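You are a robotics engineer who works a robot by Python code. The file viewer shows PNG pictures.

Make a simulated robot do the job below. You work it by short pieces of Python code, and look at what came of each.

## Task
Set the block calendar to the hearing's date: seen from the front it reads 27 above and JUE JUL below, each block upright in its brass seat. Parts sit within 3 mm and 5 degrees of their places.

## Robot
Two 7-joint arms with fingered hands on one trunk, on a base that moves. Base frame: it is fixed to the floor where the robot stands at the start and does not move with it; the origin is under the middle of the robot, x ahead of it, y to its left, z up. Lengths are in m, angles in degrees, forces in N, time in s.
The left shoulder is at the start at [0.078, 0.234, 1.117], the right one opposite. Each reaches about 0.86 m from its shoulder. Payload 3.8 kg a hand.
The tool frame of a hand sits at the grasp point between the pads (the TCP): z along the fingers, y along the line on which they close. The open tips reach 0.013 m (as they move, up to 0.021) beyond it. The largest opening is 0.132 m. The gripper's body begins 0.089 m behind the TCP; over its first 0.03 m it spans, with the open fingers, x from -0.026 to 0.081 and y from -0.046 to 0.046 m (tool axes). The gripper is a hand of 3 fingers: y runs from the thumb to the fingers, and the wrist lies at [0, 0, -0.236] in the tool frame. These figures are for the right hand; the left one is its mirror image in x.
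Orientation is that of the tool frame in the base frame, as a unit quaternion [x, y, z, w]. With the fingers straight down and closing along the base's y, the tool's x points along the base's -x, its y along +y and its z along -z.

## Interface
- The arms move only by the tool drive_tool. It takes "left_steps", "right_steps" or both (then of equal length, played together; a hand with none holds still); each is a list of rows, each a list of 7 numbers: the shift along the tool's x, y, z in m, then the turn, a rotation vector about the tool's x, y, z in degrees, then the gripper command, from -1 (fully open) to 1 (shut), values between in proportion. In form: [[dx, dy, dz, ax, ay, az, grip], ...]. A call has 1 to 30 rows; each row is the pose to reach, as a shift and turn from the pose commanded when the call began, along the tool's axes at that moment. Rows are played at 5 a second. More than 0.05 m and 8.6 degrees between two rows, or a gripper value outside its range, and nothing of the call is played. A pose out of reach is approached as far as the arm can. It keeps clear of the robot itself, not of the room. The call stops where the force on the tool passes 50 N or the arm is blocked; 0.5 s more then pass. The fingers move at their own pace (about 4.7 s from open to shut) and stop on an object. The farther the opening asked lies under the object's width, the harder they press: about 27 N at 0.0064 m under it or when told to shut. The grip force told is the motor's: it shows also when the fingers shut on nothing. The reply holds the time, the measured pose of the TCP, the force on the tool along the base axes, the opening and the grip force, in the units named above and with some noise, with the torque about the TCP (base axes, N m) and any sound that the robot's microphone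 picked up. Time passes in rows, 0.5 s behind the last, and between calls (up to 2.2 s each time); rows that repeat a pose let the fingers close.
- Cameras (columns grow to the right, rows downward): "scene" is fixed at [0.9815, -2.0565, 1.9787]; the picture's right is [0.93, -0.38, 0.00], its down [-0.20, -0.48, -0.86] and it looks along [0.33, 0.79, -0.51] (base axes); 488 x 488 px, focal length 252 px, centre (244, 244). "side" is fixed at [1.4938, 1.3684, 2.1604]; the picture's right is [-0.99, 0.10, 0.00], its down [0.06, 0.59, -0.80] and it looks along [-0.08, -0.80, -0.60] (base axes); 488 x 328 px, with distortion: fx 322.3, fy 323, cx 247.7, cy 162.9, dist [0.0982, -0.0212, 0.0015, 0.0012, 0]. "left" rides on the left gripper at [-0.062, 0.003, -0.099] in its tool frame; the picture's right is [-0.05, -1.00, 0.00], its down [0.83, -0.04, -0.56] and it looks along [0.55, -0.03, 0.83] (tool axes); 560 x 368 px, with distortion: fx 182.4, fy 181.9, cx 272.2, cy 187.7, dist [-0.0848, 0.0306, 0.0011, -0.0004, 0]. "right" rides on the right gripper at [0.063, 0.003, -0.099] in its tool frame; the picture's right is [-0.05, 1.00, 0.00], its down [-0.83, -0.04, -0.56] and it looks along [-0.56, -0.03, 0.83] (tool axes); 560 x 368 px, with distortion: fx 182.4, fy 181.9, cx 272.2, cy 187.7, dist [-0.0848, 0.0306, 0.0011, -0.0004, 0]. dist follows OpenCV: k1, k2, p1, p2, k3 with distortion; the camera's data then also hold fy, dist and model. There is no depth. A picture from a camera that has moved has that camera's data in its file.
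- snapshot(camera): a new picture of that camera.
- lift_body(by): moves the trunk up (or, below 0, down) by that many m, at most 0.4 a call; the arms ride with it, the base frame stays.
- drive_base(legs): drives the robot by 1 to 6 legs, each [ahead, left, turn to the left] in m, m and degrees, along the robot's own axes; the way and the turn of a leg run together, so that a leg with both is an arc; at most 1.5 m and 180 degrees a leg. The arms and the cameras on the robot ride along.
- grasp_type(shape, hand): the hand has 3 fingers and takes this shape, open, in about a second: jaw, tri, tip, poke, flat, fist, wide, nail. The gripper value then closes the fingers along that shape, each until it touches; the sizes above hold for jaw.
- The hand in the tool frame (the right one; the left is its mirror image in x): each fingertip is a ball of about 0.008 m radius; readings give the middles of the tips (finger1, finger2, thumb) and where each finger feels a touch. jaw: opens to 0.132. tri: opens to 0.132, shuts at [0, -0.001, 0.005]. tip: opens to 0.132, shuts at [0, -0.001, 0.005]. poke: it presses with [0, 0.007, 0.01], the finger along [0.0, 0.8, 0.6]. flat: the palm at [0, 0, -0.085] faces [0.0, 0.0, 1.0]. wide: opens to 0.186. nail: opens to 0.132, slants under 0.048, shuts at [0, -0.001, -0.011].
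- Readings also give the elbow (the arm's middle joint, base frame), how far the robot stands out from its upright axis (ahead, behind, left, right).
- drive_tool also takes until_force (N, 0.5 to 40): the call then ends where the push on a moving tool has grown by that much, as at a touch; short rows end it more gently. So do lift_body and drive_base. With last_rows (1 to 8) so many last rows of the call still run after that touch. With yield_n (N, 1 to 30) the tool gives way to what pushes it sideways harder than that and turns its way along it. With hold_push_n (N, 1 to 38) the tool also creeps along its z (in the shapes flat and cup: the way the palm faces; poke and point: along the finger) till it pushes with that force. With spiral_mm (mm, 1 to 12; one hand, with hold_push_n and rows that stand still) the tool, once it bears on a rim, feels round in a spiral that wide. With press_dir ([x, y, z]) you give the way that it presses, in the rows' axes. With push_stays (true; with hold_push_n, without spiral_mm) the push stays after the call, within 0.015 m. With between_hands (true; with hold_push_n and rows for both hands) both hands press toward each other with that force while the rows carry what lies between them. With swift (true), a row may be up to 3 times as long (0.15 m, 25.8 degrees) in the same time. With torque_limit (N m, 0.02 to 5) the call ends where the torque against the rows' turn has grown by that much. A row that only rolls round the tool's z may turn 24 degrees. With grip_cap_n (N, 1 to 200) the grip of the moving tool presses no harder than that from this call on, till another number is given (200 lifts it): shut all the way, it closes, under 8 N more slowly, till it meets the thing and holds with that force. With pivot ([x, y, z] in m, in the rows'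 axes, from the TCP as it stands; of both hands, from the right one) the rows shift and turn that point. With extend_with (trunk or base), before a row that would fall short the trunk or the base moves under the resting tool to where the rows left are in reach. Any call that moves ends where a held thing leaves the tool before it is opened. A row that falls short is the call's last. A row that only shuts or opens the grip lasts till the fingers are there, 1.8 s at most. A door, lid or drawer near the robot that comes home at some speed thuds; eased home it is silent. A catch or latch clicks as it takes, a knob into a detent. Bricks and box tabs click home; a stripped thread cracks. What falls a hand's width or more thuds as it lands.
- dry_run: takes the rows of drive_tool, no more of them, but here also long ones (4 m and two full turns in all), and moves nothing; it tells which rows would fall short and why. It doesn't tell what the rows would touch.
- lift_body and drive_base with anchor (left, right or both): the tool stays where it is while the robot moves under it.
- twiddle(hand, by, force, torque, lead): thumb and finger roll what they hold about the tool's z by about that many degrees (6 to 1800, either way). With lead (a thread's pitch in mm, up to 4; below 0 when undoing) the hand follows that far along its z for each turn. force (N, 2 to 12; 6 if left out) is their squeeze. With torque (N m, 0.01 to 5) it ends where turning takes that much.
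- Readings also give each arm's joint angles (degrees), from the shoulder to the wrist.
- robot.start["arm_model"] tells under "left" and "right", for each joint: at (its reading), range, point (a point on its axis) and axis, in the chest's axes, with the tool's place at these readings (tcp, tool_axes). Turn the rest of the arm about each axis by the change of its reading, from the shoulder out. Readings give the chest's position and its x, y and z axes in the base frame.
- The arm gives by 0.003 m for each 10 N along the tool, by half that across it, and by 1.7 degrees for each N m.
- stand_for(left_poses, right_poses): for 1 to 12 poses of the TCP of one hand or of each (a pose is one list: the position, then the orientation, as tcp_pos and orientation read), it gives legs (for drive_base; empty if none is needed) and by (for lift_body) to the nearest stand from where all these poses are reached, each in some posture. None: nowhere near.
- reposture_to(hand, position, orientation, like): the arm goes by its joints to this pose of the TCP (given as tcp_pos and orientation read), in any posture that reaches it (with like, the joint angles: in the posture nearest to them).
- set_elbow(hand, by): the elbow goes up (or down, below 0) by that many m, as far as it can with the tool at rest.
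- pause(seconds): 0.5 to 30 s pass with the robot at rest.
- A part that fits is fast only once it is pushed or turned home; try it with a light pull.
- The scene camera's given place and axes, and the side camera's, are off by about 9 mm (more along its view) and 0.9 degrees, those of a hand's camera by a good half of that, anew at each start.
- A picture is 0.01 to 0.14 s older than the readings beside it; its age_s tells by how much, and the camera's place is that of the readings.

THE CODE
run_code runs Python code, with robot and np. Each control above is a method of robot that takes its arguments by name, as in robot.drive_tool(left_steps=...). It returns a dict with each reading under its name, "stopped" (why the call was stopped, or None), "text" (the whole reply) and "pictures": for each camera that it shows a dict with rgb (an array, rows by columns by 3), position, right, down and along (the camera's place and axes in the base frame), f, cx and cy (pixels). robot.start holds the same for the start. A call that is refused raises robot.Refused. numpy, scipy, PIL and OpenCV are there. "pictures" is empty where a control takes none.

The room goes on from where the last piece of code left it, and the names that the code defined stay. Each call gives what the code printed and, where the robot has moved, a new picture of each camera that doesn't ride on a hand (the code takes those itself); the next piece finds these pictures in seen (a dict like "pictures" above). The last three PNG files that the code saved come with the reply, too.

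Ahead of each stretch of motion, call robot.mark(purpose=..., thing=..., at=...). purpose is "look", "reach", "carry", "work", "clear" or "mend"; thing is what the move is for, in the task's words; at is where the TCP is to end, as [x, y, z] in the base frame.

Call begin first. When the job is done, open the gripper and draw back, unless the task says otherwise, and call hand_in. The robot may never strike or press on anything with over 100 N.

Request:
begin()

```text
The code runs in /workdir/runs/start0.
clock: 0.0
left_tcp_pos: [0.507, 0.0637, 0.9866]
left_orientation: [0.0, 1.0, 0.0, 0.0]
left_wrist_force: [0.7, -0.2, 0.3]
left_torque: [-0.03, -0.01, 0.0]
left_grip_width: 0.1319
left_grip_force: 0.0
left_shape: jaw
left_fingertips: [[-0.0123, 0.0737, 0.0049], [0.0113, 0.0734, 0.005], [0.0002, -0.0745, 0.0042]]
left_joint angles: [118.5, 49.3, -72.3, 92.2, -77.8, 95.8, -19.8]
left_elbow: [0.3779, 0.3326, 1.1864]
right_tcp_pos: [0.3104, -0.2058, 1.0932]
right_orientation: [0.0, 1.0, 0.0, 0.0]
right_wrist_force: [0.8, 0.1, 0.8]
right_torque: [0.02, 0.01, 0.01]
right_grip_width: 0.1319
right_grip_force: 0.0
right_shape: jaw
right_fingertips: [[0.0127, 0.0736, 0.0045], [-0.0119, 0.0737, 0.0044], [-0.0005, -0.0746, 0.0042]]
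right_joint angles: [26.7, 146.5, 26.2, 124.0, -30.4, 77.5, 137.1]
right_elbow: [0.0999, -0.4146, 1.3701]
trunk travel left (down, up): [-0.405, 0.077]
robot x, y, heading: [0.0002, -0.0006, -0.1]
stands out: [0.594, 0.28, 0.394, 0.489]
chest position: [0.0324, -0.0004, 1.1056]
chest axes: [[0.9192, 0.0, -0.3937], [0.0, 1.0, 0.0], [0.3937, 0.0, 0.9192]]
at 0 s; pictures: scene, side
```

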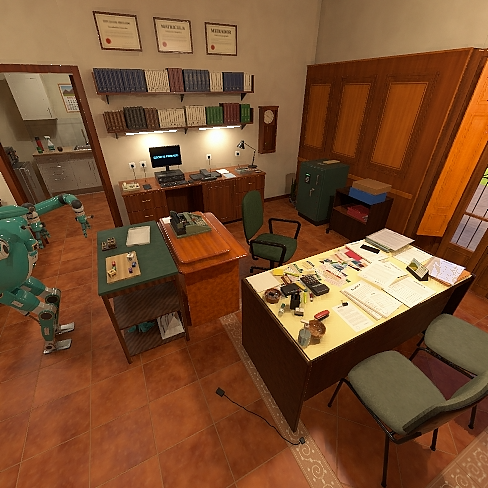

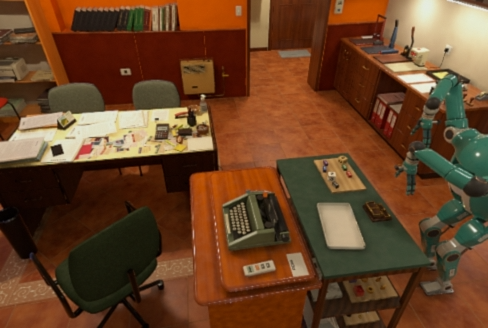

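```python
import numpy as np, cv2
from PIL import Image
print(robot.start.keys())
print(robot.start['arm_model'])
P={}
for c in ['scene','side','left','right']:
    r=robot.snapshot(camera=c)
    P[c]=r['pictures'][c]
    print(c,{k:v for k,v in P[c].items() if k!='rgb'})
def up(a,s): return Image.fromarray(a).resize((a.shape[1]*s,a.shape[0]*s),Image.LANCZOS)
up(P['side']['rgb'][140:290,270:440],6).save('a.png')
up(P['left']['rgb'],2).save('l.png')
up(P['right']['rgb'],2).save('r.png')
```

```text
dict_keys(['stopped', 'text', 'clock', 'left_tcp_pos', 'left_orientation', 'left_wrist_force', 'left_torque', 'left_grip_width', 'left_grip_force', 'left_shape', 'left_fingertips', 'left_joint angles', 'left_elbow', 'right_tcp_pos', 'right_orientation', 'right_wrist_force', 'right_torque', 'right_grip_width', 'right_grip_force', 'right_shape', 'right_fingertips', 'right_joint angles', 'right_elbow', 'trunk travel left (down, up)', 'robot x, y, heading', 'stands out', 'chest position', 'chest axes', 'pictures', 'arm_model'])
{'left': {'at': [118.5, 49.3, -72.3, 92.21, -77.78, 95.81, -19.83], 'range': [[-66.0, 170.0], [-23.0, 147.0], [-147.0, 147.0], [2.0, 144.0], [-164.0, 164.0], [-115.0, 115.0], [-172.0, 172.0]], 'point': [[0.02, 0.1739, 0.0], [0.0379, 0.234, 0.0288], [0.1099, 0.2716, 0.0813], [0.2868, 0.3319, 0.2113], [0.3349, 0.2533, 0.2492], [0.3898, 0.064, 0.295], [0.4114, 0.0639, 0.2444]], 'axis': [[0.0, -0.9553, -0.2955], [-0.4772, -0.2597, 0.8395], [-0.7444, -0.3883, -0.5432], [0.5966, -0.0214, -0.8022], [-0.271, 0.9356, -0.2265], [0.8646, 0.34, 0.37], [-0.3936, 0.0004, 0.9193]], 'slides': [False, False, False, False, False, False, False], 'tcp': [0.4828, 0.0639, 0.0777], 'tool_axes': [[-0.9193, -0.0009, -0.3936], [-0.0007, 1.0, -0.0007], [0.3936, -0.0004, -0.9193]]}, 'right':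 {'at': [26.74, 146.47, 26.24, 124.04, -30.43, 77.48, 137.15], 'range': [[-66.0, 170.0], [-23.0, 147.0], [-147.0, 147.0], [2.0, 144.0], [-164.0, 164.0], [-115.0, 115.0], [-172.0, 172.0]], 'point': [[0.02, -0.1739, 0.0], [0.0292, -0.2423, 0.0021], [0.0016, -0.2976, 0.0765], [-0.0435, -0.4127, 0.2676], [0.0264, -0.3507, 0.3022], [0.1672, -0.2058, 0.3149], [0.1889, -0.2058, 0.2643]], 'axis': [[0.0, -0.9553, 0.2955], [-0.893, -0.133, -0.4299], [-0.2849, -0.5724, 0.7689], [-0.7073, 0.667, 0.2344], [0.6956, 0.7157, 0.0625], [-0.6737, 0.68, -0.2893], [0.3944, -0.0003, -0.919]], 'slides': [False, False, False, False, False, False, False], 'tcp': [0.2604, -0.2059, 0.0977], 'tool_axes': [[-0.919, -0.0001, -0.3944], [0.0, 1.0, -0.0003], [0.3944, -0.0003, -0.919]]}}
scene {'position': array([ 0.9815, -2.0565,  1.9787]), 'right': array([ 0.9252, -0.3794,  0.    ]), 'down': array([-0.195 , -0.4756, -0.8578]), 'along': array([ 0.3254,  0.7936, -0.514 ]), 'f': 252.4, 'cx': 244.0, 'cy': 244.0, 'age_s': 0.03}
side {'position': array([1.4938, 1.3684, 2.1604]), 'right': array([-0.9945,  0.1048,  0.    ]), 'down': array([ 0.0623,  0.5918, -0.8037]), 'along': array([-0.0842, -0.7992, -0.5951]), 'f': 322.3, 'cx': 247.7, 'cy': 162.9, 'fy': 323.0, 'dist': array([ 0.0982, -0.0212,  0.0015,  0.0012,  0.    ]), 'model': 'radial', 'age_s': 0.027}
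left {'position': array([0.5691, 0.0672, 1.0846]), 'right': array([ 5.250e-02, -9.986e-01, -3.000e-04]), 'down': array([-0.8307, -0.0439,  0.555 ]), 'along': array([-0.5543, -0.0289, -0.8318]), 'f': 182.4, 'cx': 272.2, 'cy': 187.7, 'fy': 181.9, 'dist': array([-0.0848,  0.0306,  0.0011, -0.0004,  0.    ]), 'model': 'radial', 'age_s': 0.022}
right {'position': array([ 0.2465, -0.2026,  1.1927]), 'right': array([ 5.240e-02,  9.987e-01, -3.000e-04]), 'down': array([ 0.8298, -0.0433,  0.5563]), 'along': array([ 0.5555, -0.0294, -0.8309]), 'f': 182.4, 'cx': 272.2, 'cy': 187.7, 'fy': 181.9, 'dist': array([-0.0848,  0.0306,  0.0011, -0.0004,  0.    ]), 'model': 'radial', 'age_s': 0.027}
at 0 s; pictures: a.png, l.png, r.png
```

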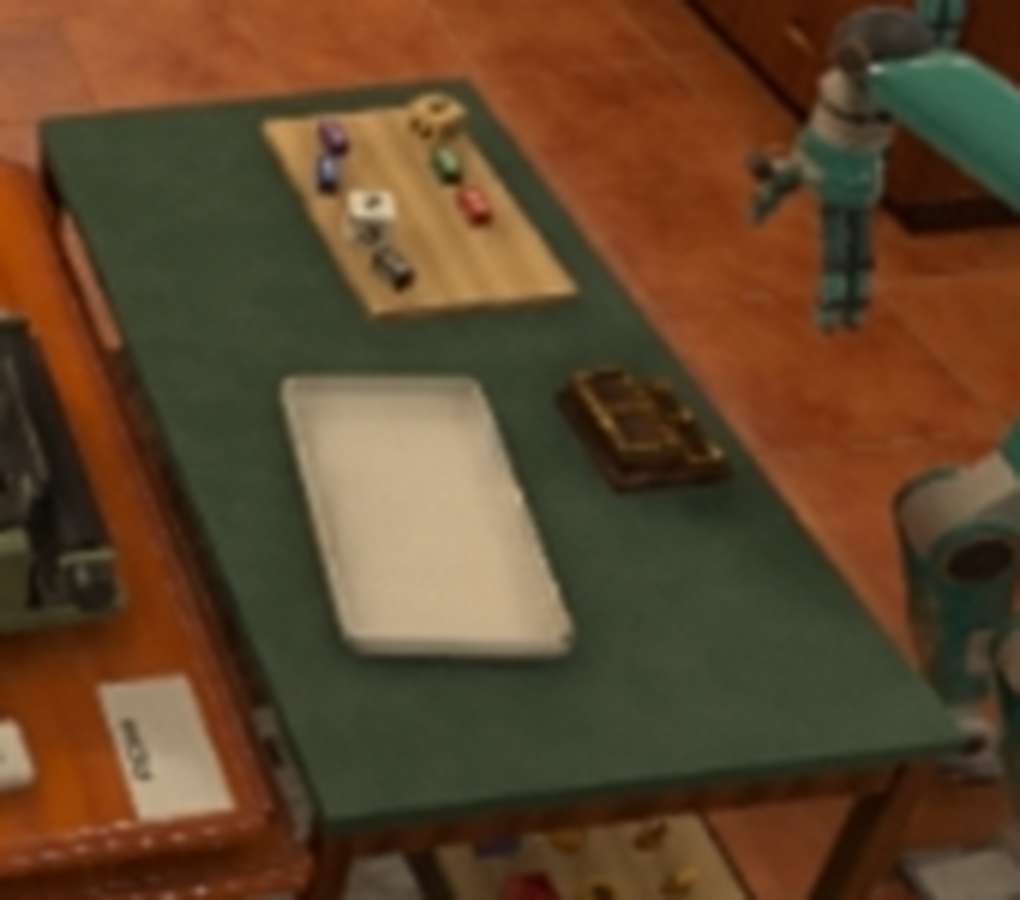

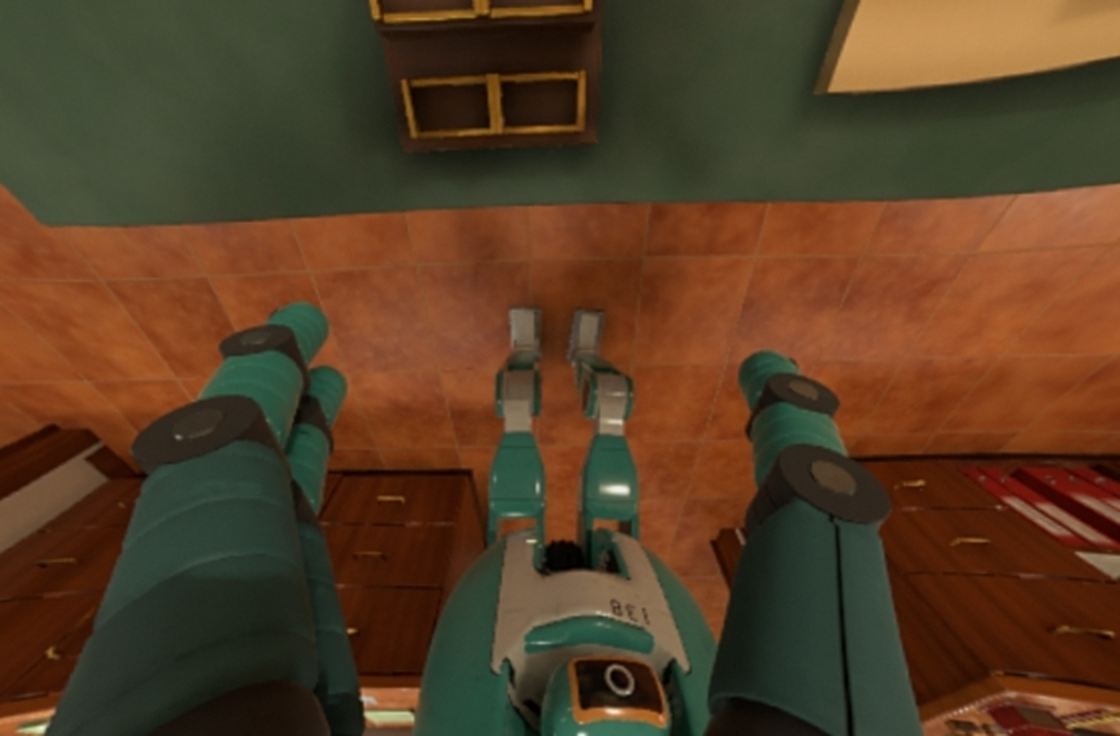

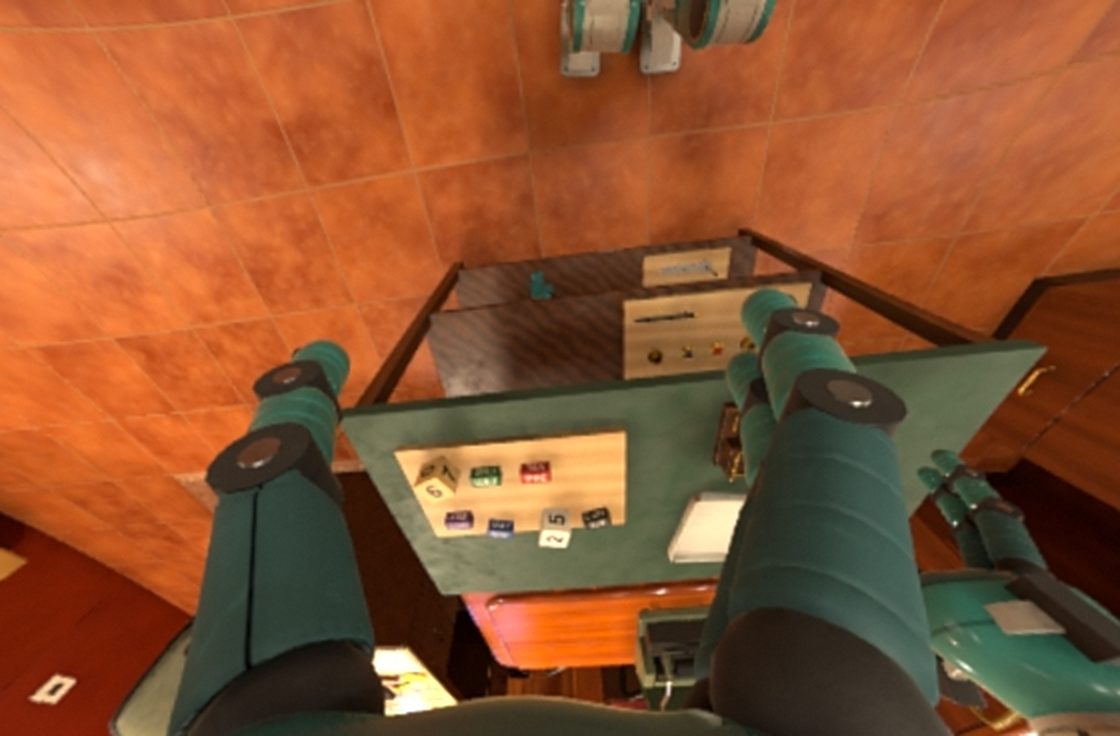

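```python
def avg(c,n=8):
    a=[robot.snapshot(camera=c)['pictures'][c] for i in range(n)]
    p=dict(a[-1]); p['rgb']=np.mean([x['rgb'].astype(float) for x in a],0).round().astype(np.uint8); return p
for c in P: P[c]=avg(c)
up(P['right']['rgb'][200:290,185:325][::-1,::-1].copy(),9).save('a.png')
up(P['scene']['rgb'][215:300,90:185],10).save('b.png')
up(P['side']['rgb'][150:200,305:375],14).save('c.png')
print(robot.snapshot(camera='left')['text'])
```

```text
taken
at 0 s; pictures: a.png, b.png, c.png
```

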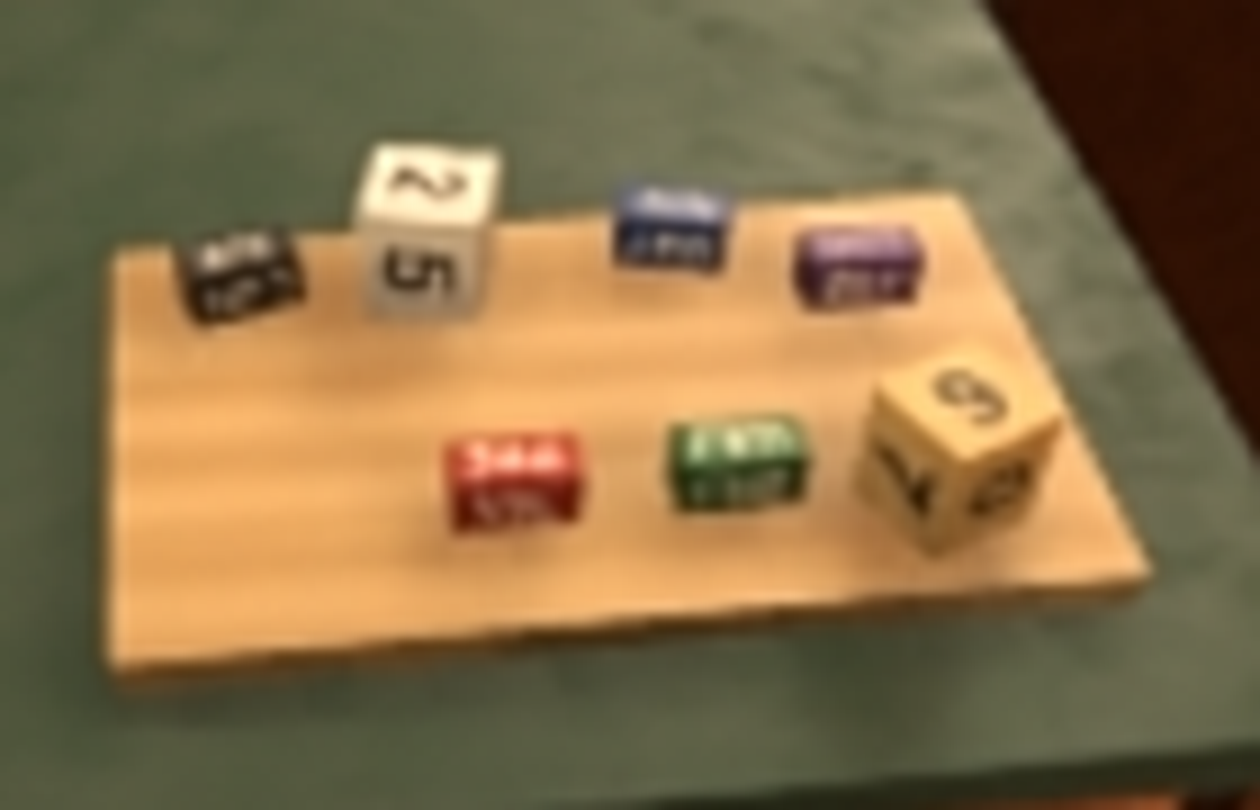

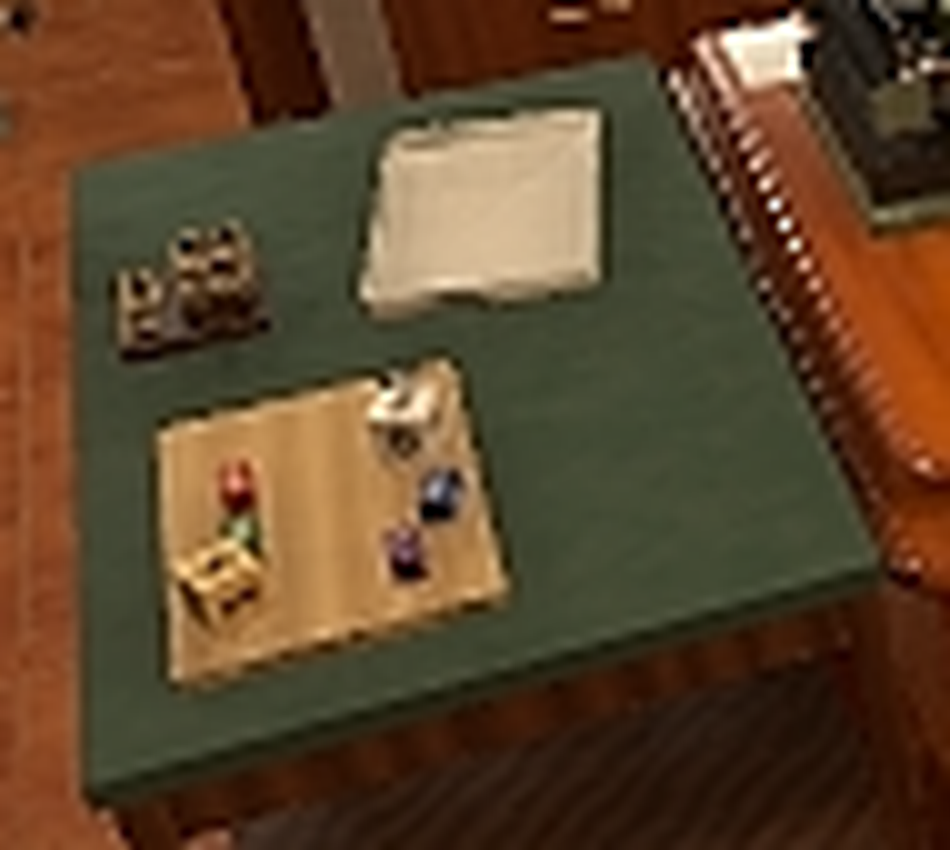

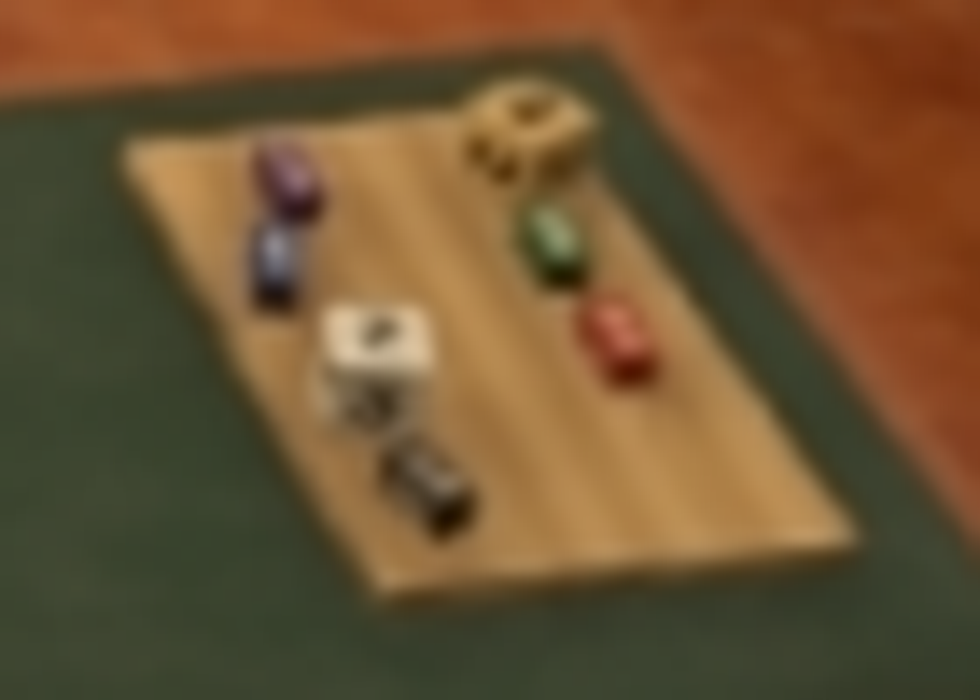

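```python
from scipy.spatial.transform import Rotation as Rot, Slerp
from scipy.optimize import least_squares
np.set_printoptions(precision=4,suppress=True,linewidth=160)
def KD(p):
    K=np.array([[p['f'],0,p['cx']],[0,p.get('fy',p['f']),p['cy']],[0,0,1.]]); D=np.array(p.get('dist',np.zeros(5)),float); return K,D
def CR(p):
    M=np.array([p['right'],p['down'],p['along']],float).T
    u,s,v=np.linalg.svd(M); return u@v
def ray(p,uv):
    K,D=KD(p)
    n=cv2.undistortPointsIter(np.array([[uv]],float),K,D,None,None,(3,100,1e-9))[0,0]
    d=CR(p)@np.array([n[0],n[1],1]); return np.array(p['position'],float),d/np.linalg.norm(d)
def proj(p,X):
    K,D=KD(p); X=np.atleast_2d(np.array(X,float)); Xc=(X-p['position'])@CR(p)
    return cv2.projectPoints(Xc,np.zeros(3),np.zeros(3),K,D)[0][:,0]
def onz(p,uv,z):
    o,d=ray(p,uv); return o+d*(z-o[2])/d[2]
def tri(obs):
    A=np.zeros((3,3));b=np.zeros(3)
    for p,uv in obs:
        o,d=ray(p,uv);M=np.eye(3)-np.outer(d,d);A+=M;b+=M@o
    X=np.linalg.solve(A,b)
    r=least_squares(lambda X:np.concatenate([proj(p,X)[0]-uv for p,uv in obs]),X)
    return r.x,r.fun
P0=dict(P)
fr=lambda u,v:(325-u/9-.5,290-v/9-.5)
fs=lambda u,v:(90+u/10-.5,215+v/10-.5)
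fd=lambda u,v:(305+u/14-.5,150+v/14-.5)
print('NL',tri([(P['right'],fr(110,668)),(P['scene'],fs(160,432)),(P['side'],fd(858,540)),(P['left'],(828/2-.5,92/2-.5))]))
print('NL2',tri([(P['right'],fr(110,668)),(P['left'],(828/2-.5,92/2-.5))]))
print('FL',tri([(P['right'],fr(112,252)),(P['scene'],fs(452,360)),(P['side'],fd(380,592))]))
print('FR',tri([(P['right'],fr(955,190)),(P['scene'],fs(508,592)),(P['side'],fd(122,150))]))
print('NR',tri([(P['right'],fr(1152,572)),(P['scene'],fs(175,682))]))
print('white',tri([(P['right'],fr(428,183)),(P['scene'],fs(402,405)),(P['side'],fd(378,335))]))
print('wood',tri([(P['right'],fr(968,398)),(P['scene'],fs(216,565)),(P['side'],fd(532,108))]))
print('table NR',tri([(P['right'],(343/2,418/2)),(P['scene'],fs(88,790)),(P['side'],fd(605,45))]))
print('table NL',tri([(P['right'],(1046/2,348/2)),(P['scene'],fs(75,170)),(P['left'],(44/2,224/2))]))
```

```text
NL (array([ 0.6061, -0.1037,  0.8146]), array([ 1.6632,  2.0685,  2.9275,  4.113 , -2.0477, -0.379 ,  0.0832,  1.0842]))
NL2 (array([ 0.6081, -0.1081,  0.8063]), array([-0.4546,  0.6735, -0.2243,  0.0933]))
FL (array([ 0.8123, -0.0897,  0.8217]), array([ 1.3735,  0.8096,  0.8277,  4.3222,  0.5483, -1.3701]))
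FR (array([ 0.8343, -0.4218,  0.8254]), array([ 1.1952,  1.0733,  0.0712,  3.2613,  0.978 , -1.2294]))
NR (array([ 0.6077, -0.4336,  0.8343]), array([ 0.5517,  0.8896, -1.3186,  1.9585]))
white (array([ 0.7787, -0.2121,  0.8666]), array([ 1.0894,  0.8915,  0.5734,  3.9065,  0.8388, -1.1944]))
wood (array([ 0.6486, -0.3741,  0.8704]), array([ 0.8766,  0.9213, -0.0427,  3.2642,  1.1219, -1.1681]))
table NR (array([ 0.559 , -0.4997,  0.8128]), array([ 0.5148,  0.4632, -0.2552,  1.3692,  0.6573, -0.8745]))
table NL (array([0.5015, 0.4312, 0.8057]), array([ 2.656 ,  1.9397,  2.3066,  3.8098,  1.4098, -1.2988]))
at 0 s; pictures: none, as the robot has not moved
```

```python
AM=robot.start['arm_model']
def fk_chest(h,q,full=False):
    m=AM[h]; R=np.eye(3); t=np.zeros(3); pts=[]
    for i in range(7):
        p=np.array(m['point'][i]); a=np.array(m['axis'][i]); a=a/np.linalg.norm(a)
        pts.append(R@p+t)
        th=np.radians(q[i]-m['at'][i]); K=np.array([[0,-a[2],a[1]],[a[2],0,-a[0]],[-a[1],a[0],0]])
        Ri=np.eye(3)+np.sin(th)*K+(1-np.cos(th))*K@K
        t=t+R@(p-Ri@p); R=R@Ri
    pos=R@np.array(m['tcp'])+t; Rt=R@np.array(m['tool_axes']).T
    return (pos,Rt,np.array(pts)) if full else (pos,Rt)
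S=robot.start
Cp=np.array(S['chest position']); Cr=np.array(S['chest axes']).T
for h in ['left','right']:
    p,R=fk_chest(h,S[h+'_joint angles']); print(Cp+Cr@p,'\n',Cr@R)
up(P['scene']['rgb'][180:370,0:200],5).save('a.png')
up(P['side']['rgb'][60:328,260:488],4).save('b.png')
for uv in [(403,152),(598,143),(410,138),(586,130),(403,79),(585,70),(373,22),(592,12)]:
    print(uv,onz(P['left'],(uv[0]/2-.5,uv[1]/2-.5),0.82))
for uv in [(44,224),(300,216),(600,205),(1000,195)]:
    print(uv,onz(P['left'],(uv[0]/2-.5,uv[1]/2-.5),0.80))
print(onz(P['left'],(262,154),0.03))
```

```text
[0.5069 0.0635 0.987 ] 
 [[-1.     -0.0016  0.0003]
 [-0.0016  1.     -0.0005]
 [-0.0003 -0.0005 -1.    ]]
[ 0.3103 -0.2064  1.0928] 
 [[-1.      0.0003 -0.0004]
 [ 0.0003  1.     -0.0004]
 [ 0.0004 -0.0004 -1.    ]]
(403, 152) [0.5599 0.1574 0.82  ]
(598, 143) [0.5704 0.0344 0.82  ]
(410, 138) [0.5678 0.1519 0.82  ]
(586, 130) [0.577  0.0426 0.82  ]
(403, 79) [0.5978 0.152  0.82  ]
(585, 70) [0.6069 0.0463 0.82  ]
(373, 22) [0.6221 0.1646 0.82  ]
(592, 12) [0.6321 0.0452 0.82  ]
(44, 224) [0.4987 0.442  0.8   ]
(300, 216) [0.515  0.2489 0.8   ]
(600, 205) [0.5312 0.0256 0.8   ]
(1000, 195) [ 0.557  -0.2658  0.8   ]
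[0.1148 0.107  0.03  ]
at 0 s; pictures: a.png, b.png
```

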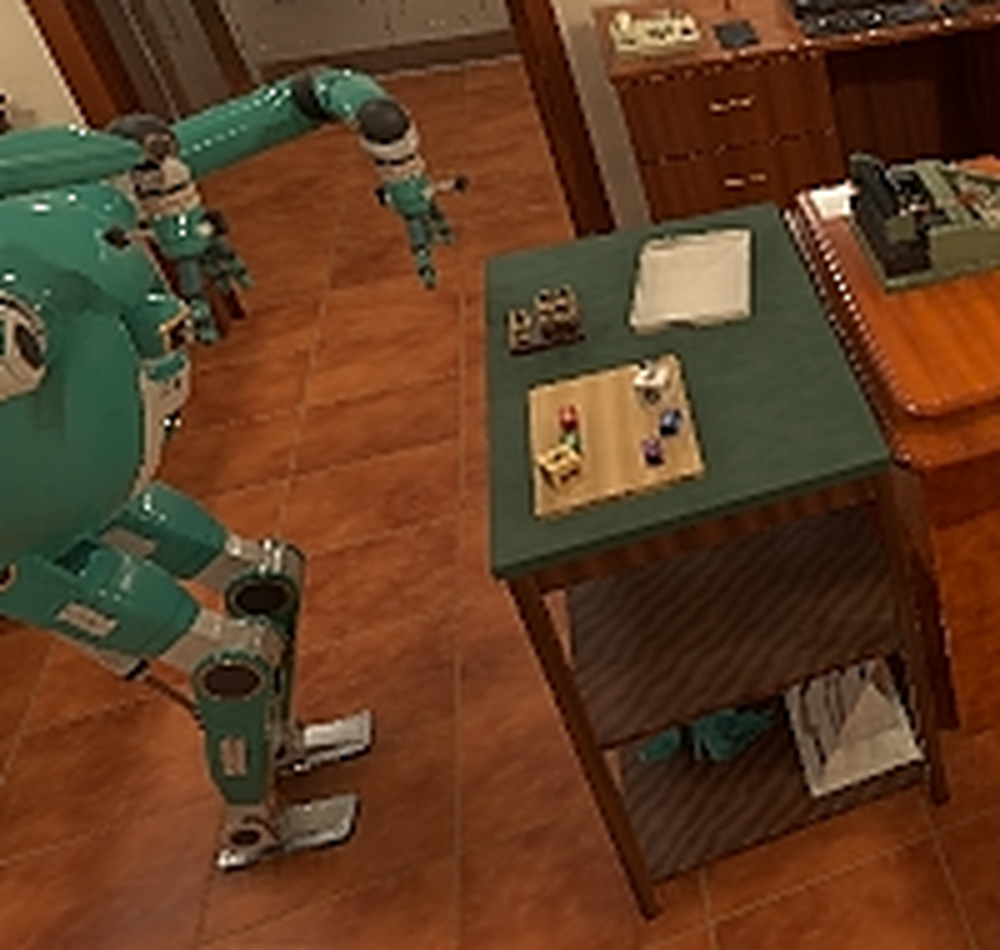

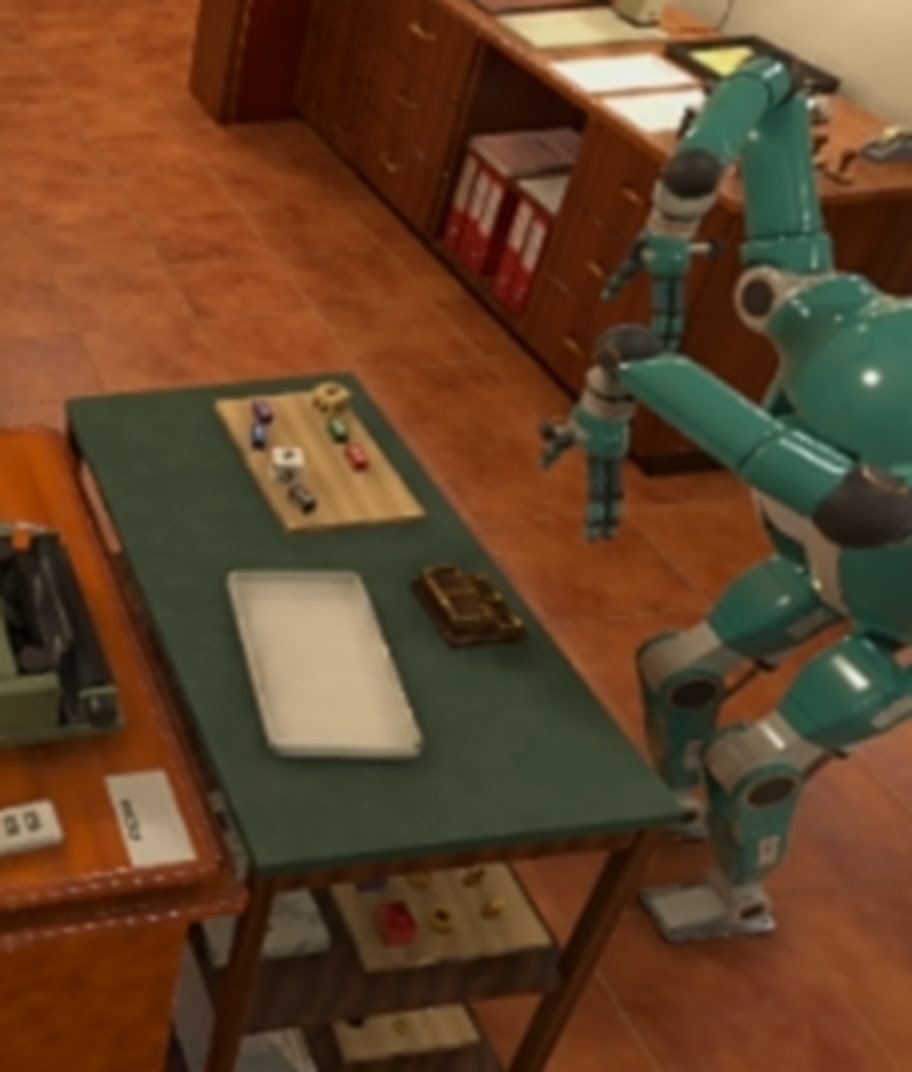

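```python
def Rz(d): return Rot.from_euler('z',d,degrees=True).as_matrix()
def Ry(d): return Rot.from_euler('y',d,degrees=True).as_matrix()
def Rx(d): return Rot.from_euler('x',d,degrees=True).as_matrix()
RD=np.diag([-1.,1,-1])
def TR(yaw,tilt):
    # yaw 0: y_tool=+Y ; tilt>0: x_tool side (right camera) goes up
    return Rz(yaw)@RD@Ry(tilt)
def ik(h,pos,R,Cp,Cr,q0,w=0.0):
    rg=np.array(AM[h]['range']); pc=Cr.T@(np.array(pos)-Cp); Rc=Cr.T@R
    q0=np.clip(q0,rg[:,0]+.01,rg[:,1]-.01)
    def f(q):
        p,Rt=fk_chest(h,q); return np.concatenate([(p-pc)*100,(Rt-Rc).ravel()*20,w*(q-q0)])
    r=least_squares(f,q0,bounds=(rg[:,0],rg[:,1]),max_nfev=60)
    return r.x,np.linalg.norm(r.fun[:12])
rng=np.random.default_rng(0)
def best(h,pos,R,Cp,Cr,n=8):
    rg=np.array(AM[h]['range']); out=[]
    for i in range(n):
        q0=np.array([rng.uniform(40,130),rng.uniform(30,110),rng.uniform(20,80)*(1 if h=='right' else -1),80,rng.uniform(-90,90),rng.uniform(20,80),rng.uniform(-150,150)])
        q,e=ik(h,pos,R,Cp,Cr,q0)
        if e<0.1: out.append((np.min(np.minimum(q-rg[:,0],rg[:,1]-q)),q))
    out.sort(key=lambda x:-x[0]); return out
print(TR(-90,45))
poses={'A grasp':([0.78,-0.21,0.84],TR(-90,50)),'A place':([0.65,0.13,0.87],TR(4,-40)),
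'A grasp2':([0.78,-0.21,0.84],TR(90,-35)),'A place2':([0.65,0.13,0.87],TR(184,55)),
'B grasp':([0.645,-0.375,0.84],TR(-135,60)),'B place':([0.655,0.075,0.87],TR(-86,-30)),
'bar far down':([0.78,-0.13,0.82],TR(0,0)),'bar far -35':([0.78,-0.13,0.82],TR(0,-35)),'bar far +45':([0.78,-0.13,0.82],TR(0,45)),'bar seat +45':([0.59,0.12,0.83],TR(4,45)),'bar seat x':([0.59,0.07,0.83],TR(-86,0)),'blue x':([0.79,-0.3,0.83],TR(-90,0))}
import time
for off in [(0.2,0,0),(0.25,0.05,0)]:
    print(off);t=time.time()
    for k,(p,R) in poses.items():
        o=best('right',p,R,Cp+off,Cr)
        print('  ',k,len(o),(round(o[0][0]),o[0][1].round()) if o else None)
    print(time.time()-t)
```

```text
[[-0.      1.     -0.    ]
 [ 0.7071  0.      0.7071]
 [ 0.7071  0.     -0.7071]]
(0.2, 0, 0)
   A grasp 8 (15, array([ 117.,   64., -132.,   71.,   10.,   58.,  153.]))
   A place 5 (19, array([ 121.,   16.,  -91.,  106., -126.,   89., -153.]))
   A grasp2 5 (25, array([ 66.,  52., -23.,  77., -89.,  90.,  26.]))
   A place2 6 (28, array([ 141.,    5., -113.,  108., -126.,   80.,   53.]))
   B grasp 7 (32, array([   7.,   42.,   32.,  112.,  -87.,   70., -140.]))
   B place 6 (11, array([ 125.,    4.,  -94.,   60.,  -81.,  104., -105.]))
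   bar far down 6 (29, array([107.,  49., -87.,  79., -85.,  77., 143.]))
   bar far -35 7 (18, array([ 61.,  35., -32., 111.,  24., -97., -37.]))
   bar far +45 0 None
   bar seat +45 0 None
   bar seat x 5 (32, array([110.,  27., -81., 101., -93.,  83., -86.]))
   blue x 8 (41, array([ 114.,   66., -106.,   78.,  108.,  -68.,   31.]))
2.840167999267578
(0.25, 0.05, 0)
   A grasp 8 (10, array([  50.,   44.,    7.,   80.,  -90.,  103., -162.]))
   A place 5 (23, array([ 142.,   16., -108.,  121., -117.,   74., -130.]))
   A grasp2 7 (29, array([ 57.,  64., -21.,  87., -80.,  86.,  25.]))
   A place2 7 (19, array([ 134.,    9., -107.,  123., -131.,   96.,   57.]))
   B grasp 8 (25, array([   6.,   35.,   47.,  110.,  -86.,   86., -147.]))
   B place 3 (17, array([128.,  15., -98.,  86., -75.,  98., -91.]))
   bar far down 5 (25, array([ 89.,  57., -63.,  96., -98.,  90., 147.]))
   bar far -35 7 (10, array([  51.,   43.,  -27.,  124., -154.,   98.,  143.]))
   bar far +45 0 None
   bar seat +45 1 (21, array([112.,  18., -95.,  69., -42.,  90., 151.]))
   bar seat x 5 (26, array([102.,  33., -76., 118., -98.,  89., -77.]))
   blue x 8 (26, array([  81.,   75.,  -57.,   90.,  -93.,   86., -146.]))
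2.891305446624756
at 0 s; pictures: none, as the robot has not moved
```

```python
SH=[]  # shots
ST=dict(robot.start)
def pose(h): return np.array(ST[h+'_tcp_pos']),Rot.from_quat(ST[h+'_orientation']).as_matrix()
def upd(r,show=True):
    global ST
    ST={**ST,**{k:v for k,v in r.items() if k!='pictures'}}
    if show: print(r['text'])
    return r
def shot(c,name,n=6):
    p=avg(c,n); p['name']=name;p['cam']=c
    if c in('left','right'): p['tcp']=pose(c); p['tips']=np.array(ST[c+'_fingertips'])
    SH.append(p); V[name]=p; return p
V={}
shot('left','L0');shot('right','R0')
robot.mark(purpose='reach',thing='calendar blocks on the table',at=[0.54,-0.18,1.09])
r=upd(robot.drive_base(legs=[[0.23,0.03,0]]))
shot('left','L1');shot('right','R1')
up(V['L1']['rgb'],2).save('l.png');up(V['R1']['rgb'],2).save('r.png')
```

```text
clock: 2.3
left_tcp_pos: [0.7326, 0.0944, 0.9878]
left_orientation: [-0.002, 1.0, 0.0, -0.001]
left_wrist_force: [-0.3, -0.5, -0.5]
left_torque: [-0.03, 0.02, -0.02]
left_grip_width: 0.1319
left_grip_force: 0.0
left_shape: jaw
left_fingertips: [[-0.0123, 0.0737, 0.0049], [0.0113, 0.0734, 0.005], [0.0002, -0.0745, 0.0042]]
left_joint angles: [118.5, 49.3, -72.3, 92.2, -77.8, 95.8, -19.8]
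left_elbow: [0.6018, 0.3633, 1.1862]
right_tcp_pos: [0.5368, -0.1745, 1.0938]
right_orientation: [-0.001, 1.0, 0.0, 0.001]
right_wrist_force: [0.2, -0.9, -0.1]
right_torque: [-0.03, -0.02, 0.01]
right_grip_width: 0.1319
right_grip_force: 0.0
right_shape: jaw
right_fingertips: [[0.0127, 0.0736, 0.0045], [-0.0119, 0.0737, 0.0044], [-0.0005, -0.0746, 0.0042]]
right_joint angles: [26.7, 146.5, 26.2, 124.0, -30.4, 77.5, 137.1]
right_elbow: [0.325, -0.3845, 1.37]
trunk travel left (down, up): [-0.405, 0.077]
robot x, y, heading: [0.226, 0.0307, 0.0]
stands out: [0.593, 0.28, 0.394, 0.489]
chest position: [0.2578, 0.03, 1.1058]
chest axes: [[0.9194, 0.0023, -0.3933], [-0.0025, 1.0, 0.0], [0.3933, 0.0009, 0.9194]]
at 2 s; pictures: scene, side, l.png, r.png
```

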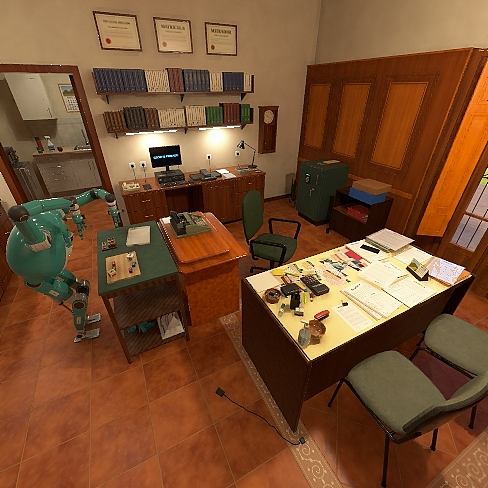

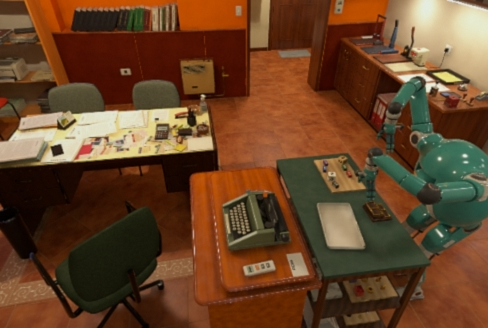

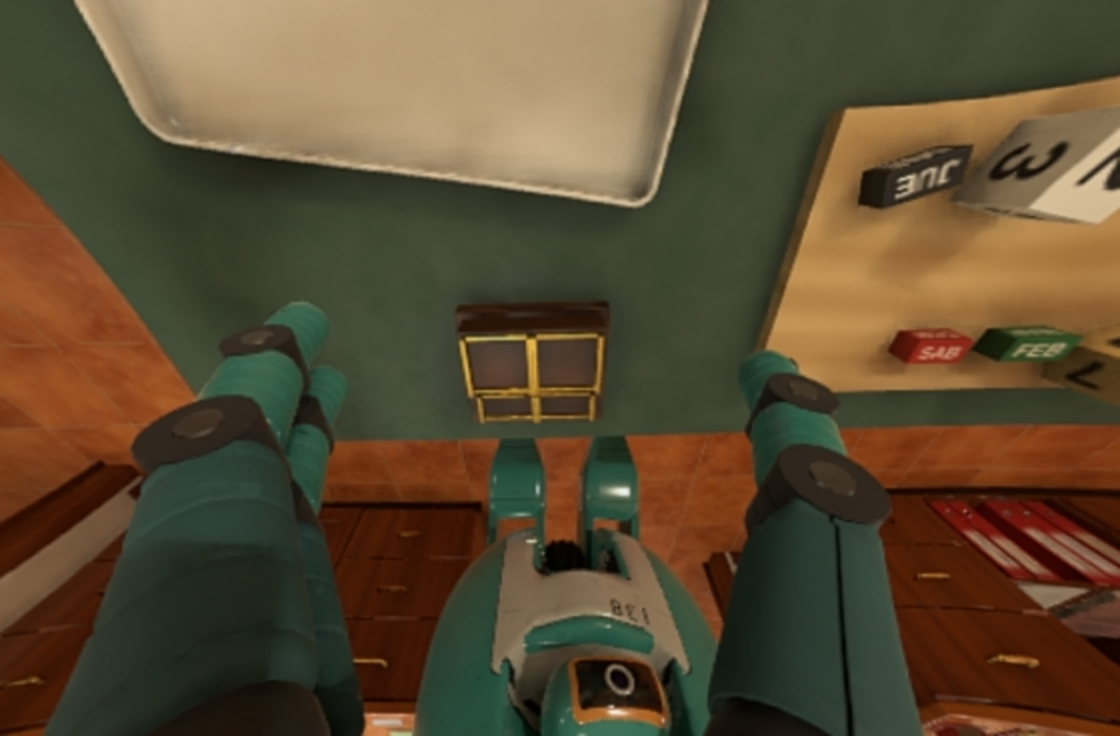

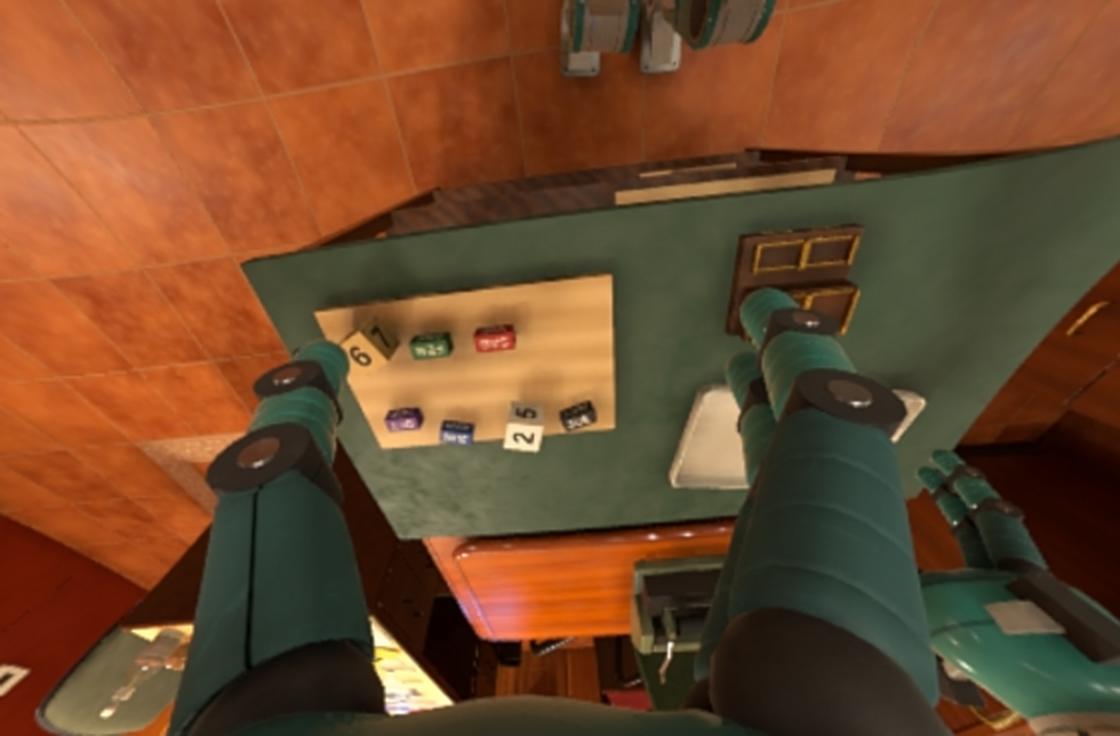

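```python
def crop(name,c0,r0,c1,r1,s,fn,flip=False,gam=1.0,lines=None,pts=None):
    p=V[name] if isinstance(name,str) else name
    a=p['rgb'][r0:r1,c0:c1]
    a=(255*(a/255.)**gam).astype(np.uint8)
    a=np.array(up(a,s))
    tf=lambda uv:tuple(int(round(x*16)) for x in ((uv[0]+.5-c0)*s-.5,(uv[1]+.5-r0)*s-.5))
    if lines is not None:
        for A,B in lines:
            uv=proj(p,np.linspace(A,B,6))
            for i in range(5): cv2.line(a,tf(uv[i]),tf(uv[i+1]),(0,255,255),1,cv2.LINE_AA,4)
    if pts is not None:
        for uv in proj(p,pts): cv2.circle(a,tf(uv),40,(255,0,255),-1,cv2.LINE_AA,4)
    if flip: a=a[::-1,::-1]
    Image.fromarray(a).save(fn)
crop('R1',150,130,320,235,7,'a.png',True)
crop('L1',220,145,315,220,11,'b.png',gam=.7)
crop('L0',180,0,310,85,9,'c.png',gam=.7)
```

```text
at 2 s; pictures: a.png, b.png, c.png
```

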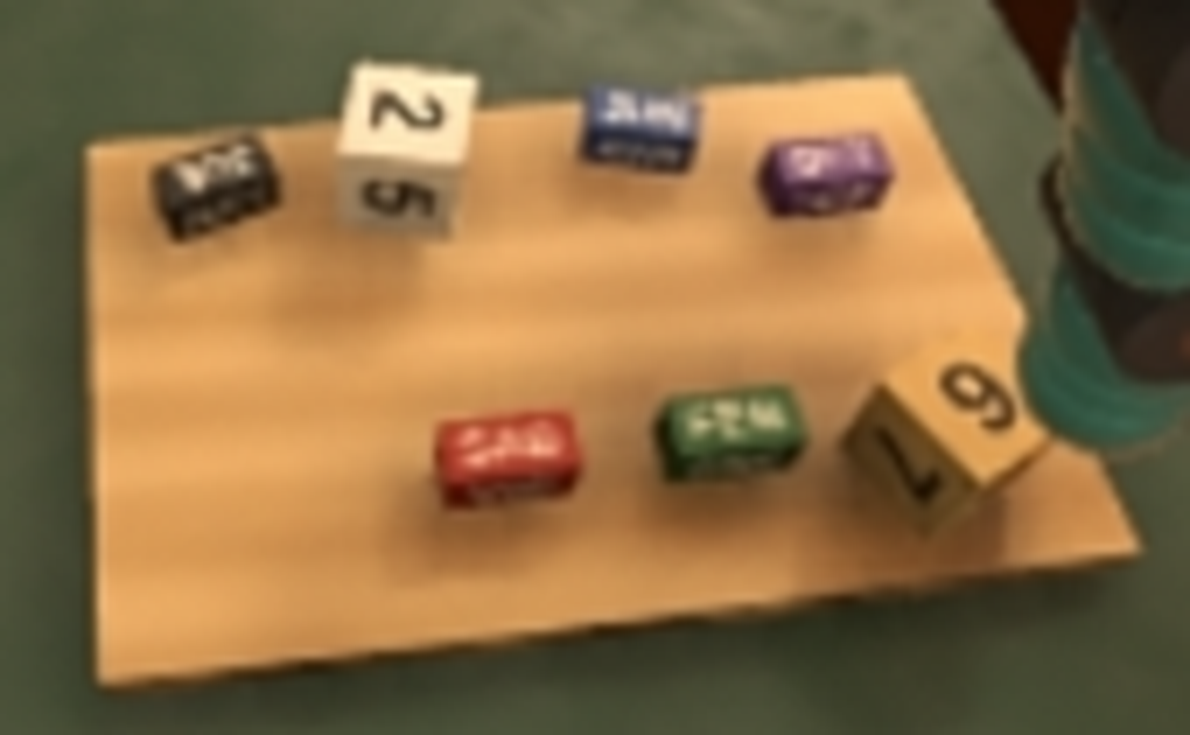

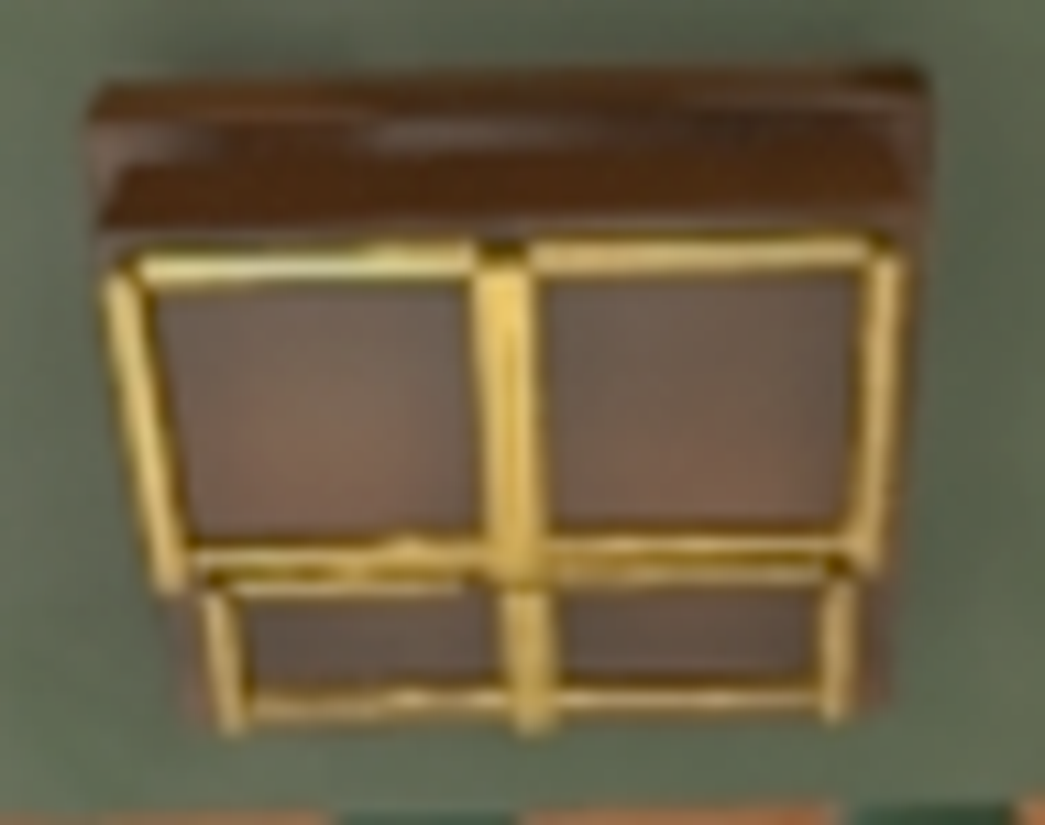

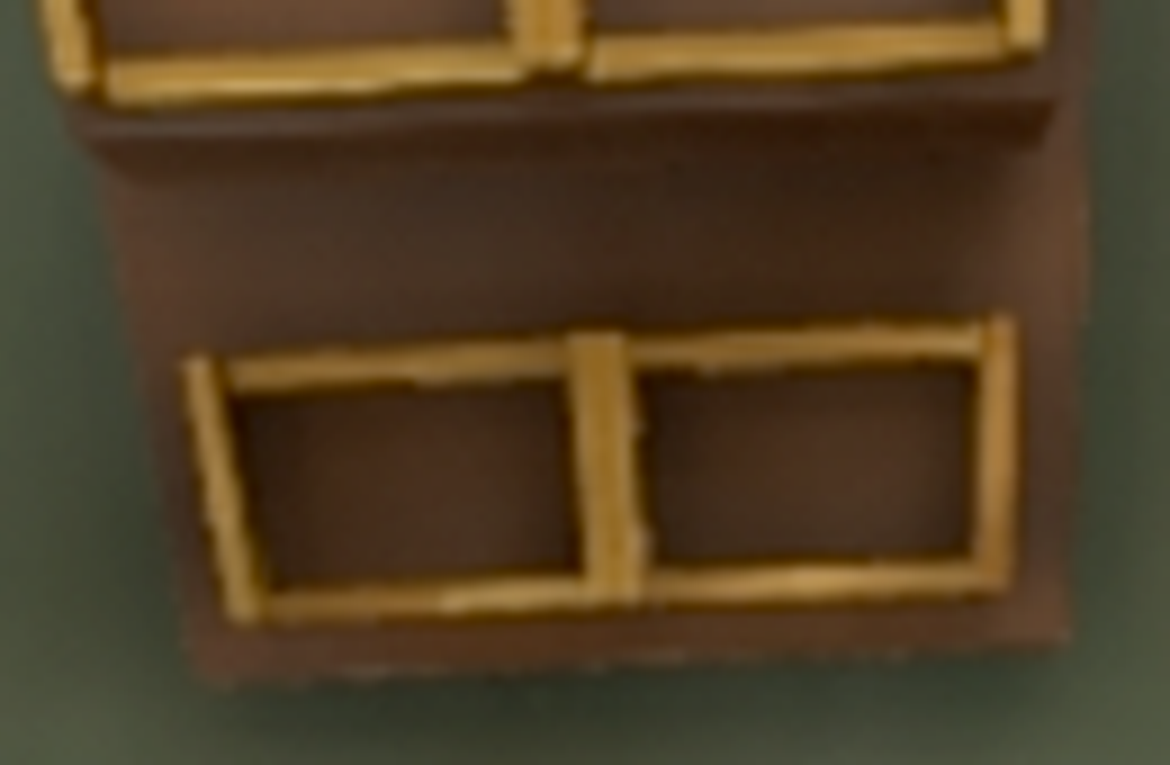

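```python
def cp(c0,r0,s): return lambda u,v:np.array((c0+u/s-.5,r0+v/s-.5))
def cf(c1,r1,s): return lambda u,v:np.array((c1-u/s-.5,r1-v/s-.5))
a=cp(180,0,9);b=cp(220,145,11)
for n,u,v in [('lo FL',(243,607),(233,710)),('lo FM',(612,590),(532,702)),('lo FR',(995,575),(836,698)),('lo BL',(203,377),(217,585)),('lo BR',(998,340),(840,568)),('up FL',(75,85),(168,562)),('up FM',(550,63),(515,552)),('up FR',(1025,38),(868,545))]:
    print(n,*tri([(V['L0'],a(*u)),(V['L1'],b(*v))]))
for v in [(120,268),(502,258),(886,252)]: print(onz(V['L1'],b(*v),0.845))
g=cf(320,235,7)
for n,u,v in [('board NL',(110,668),(98,686)),('board FL',(112,252),(86,149)),('board FR',(955,190),(903,73)),('board NR',(1152,572),(1143,551)),
 ('A NL',(355,213),(338,153)),('A NR',(497,220),(467,165)),('A FR',(502,150),(480,73)),('A FL',(375,145),(356,62)),
 ('B left',(875,385),(882,380)),('B near',(958,462),(978,487)),('blue',(675,203),(645,108)),('black',(235,248),(212,170))]:
    print(n,*tri([(V['R0'],fr(*u)),(V['R1'],g(*v))]))
crop('R1',215,205,245,230,30,'a.png',True)
crop('L1',410,35,560,205,6,'b.png')
```

```text
lo FL [0.5697 0.1467 0.8265] [ 0.317  -0.0725 -0.4873  0.1191]
lo FM [0.5735 0.0967 0.8254] [ 0.5346 -0.0705 -0.8251  0.1097]
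lo FR [0.5778 0.0455 0.826 ] [ 0.5672 -0.0192 -0.8792  0.016 ]
lo BL [0.5952 0.1489 0.8253] [ 0.4799 -0.1098 -0.7495  0.1786]
lo BR [0.6037 0.0477 0.824 ] [ 0.4797 -0.0145 -0.752   0.0126]
up FL [0.6175 0.1513 0.8495] [ 0.4554 -0.1165 -0.7647  0.1935]
up FM [0.6218 0.1002 0.8487] [ 0.3892 -0.0517 -0.6477  0.0847]
up FR [0.6263 0.0493 0.8491] [ 0.5568 -0.009  -0.9331  0.0073]
[0.6641 0.1547 0.845 ]
[0.6684 0.1027 0.845 ]
[0.6722 0.051  0.845 ]
board NL [ 0.6001 -0.1075  0.8122] [ 0.3352 -0.0276 -0.2538  0.0238]
board FL [ 0.8142 -0.0925  0.8169] [ 0.3002 -0.0289 -0.2373  0.0237]
board FR [ 0.8444 -0.4308  0.8144] [ 0.0959 -0.0611 -0.0783  0.0475]
board NR [ 0.6263 -0.4482  0.8119] [ 0.0913 -0.0541 -0.0716  0.0398]
A NL [ 0.7719 -0.1889  0.8567] [ 0.1453 -0.0372 -0.1121  0.0281]
A NR [ 0.7674 -0.2358  0.8539] [ 1.1067 -0.375  -0.8568  0.281 ]
A FR [ 0.8079 -0.2429  0.8575] [ 0.1917 -0.0699 -0.1497  0.0529]
A FL [ 0.817  -0.1974  0.856 ] [-0.0843  0.0238  0.0658 -0.0182]
B left [ 0.6717 -0.3552  0.8544] [ 0.0525 -0.0272 -0.0404  0.0197]
B near [ 0.6322 -0.3731  0.8559] [ 0.038  -0.0204 -0.029   0.0145]
blue [ 0.8126 -0.3104  0.8311] [ 0.0674 -0.0311 -0.0536  0.0238]
black [ 0.7837 -0.1436  0.8366] [ 0.2546 -0.0443 -0.1983  0.0345]
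at 2 s; pictures: a.png, b.png
```

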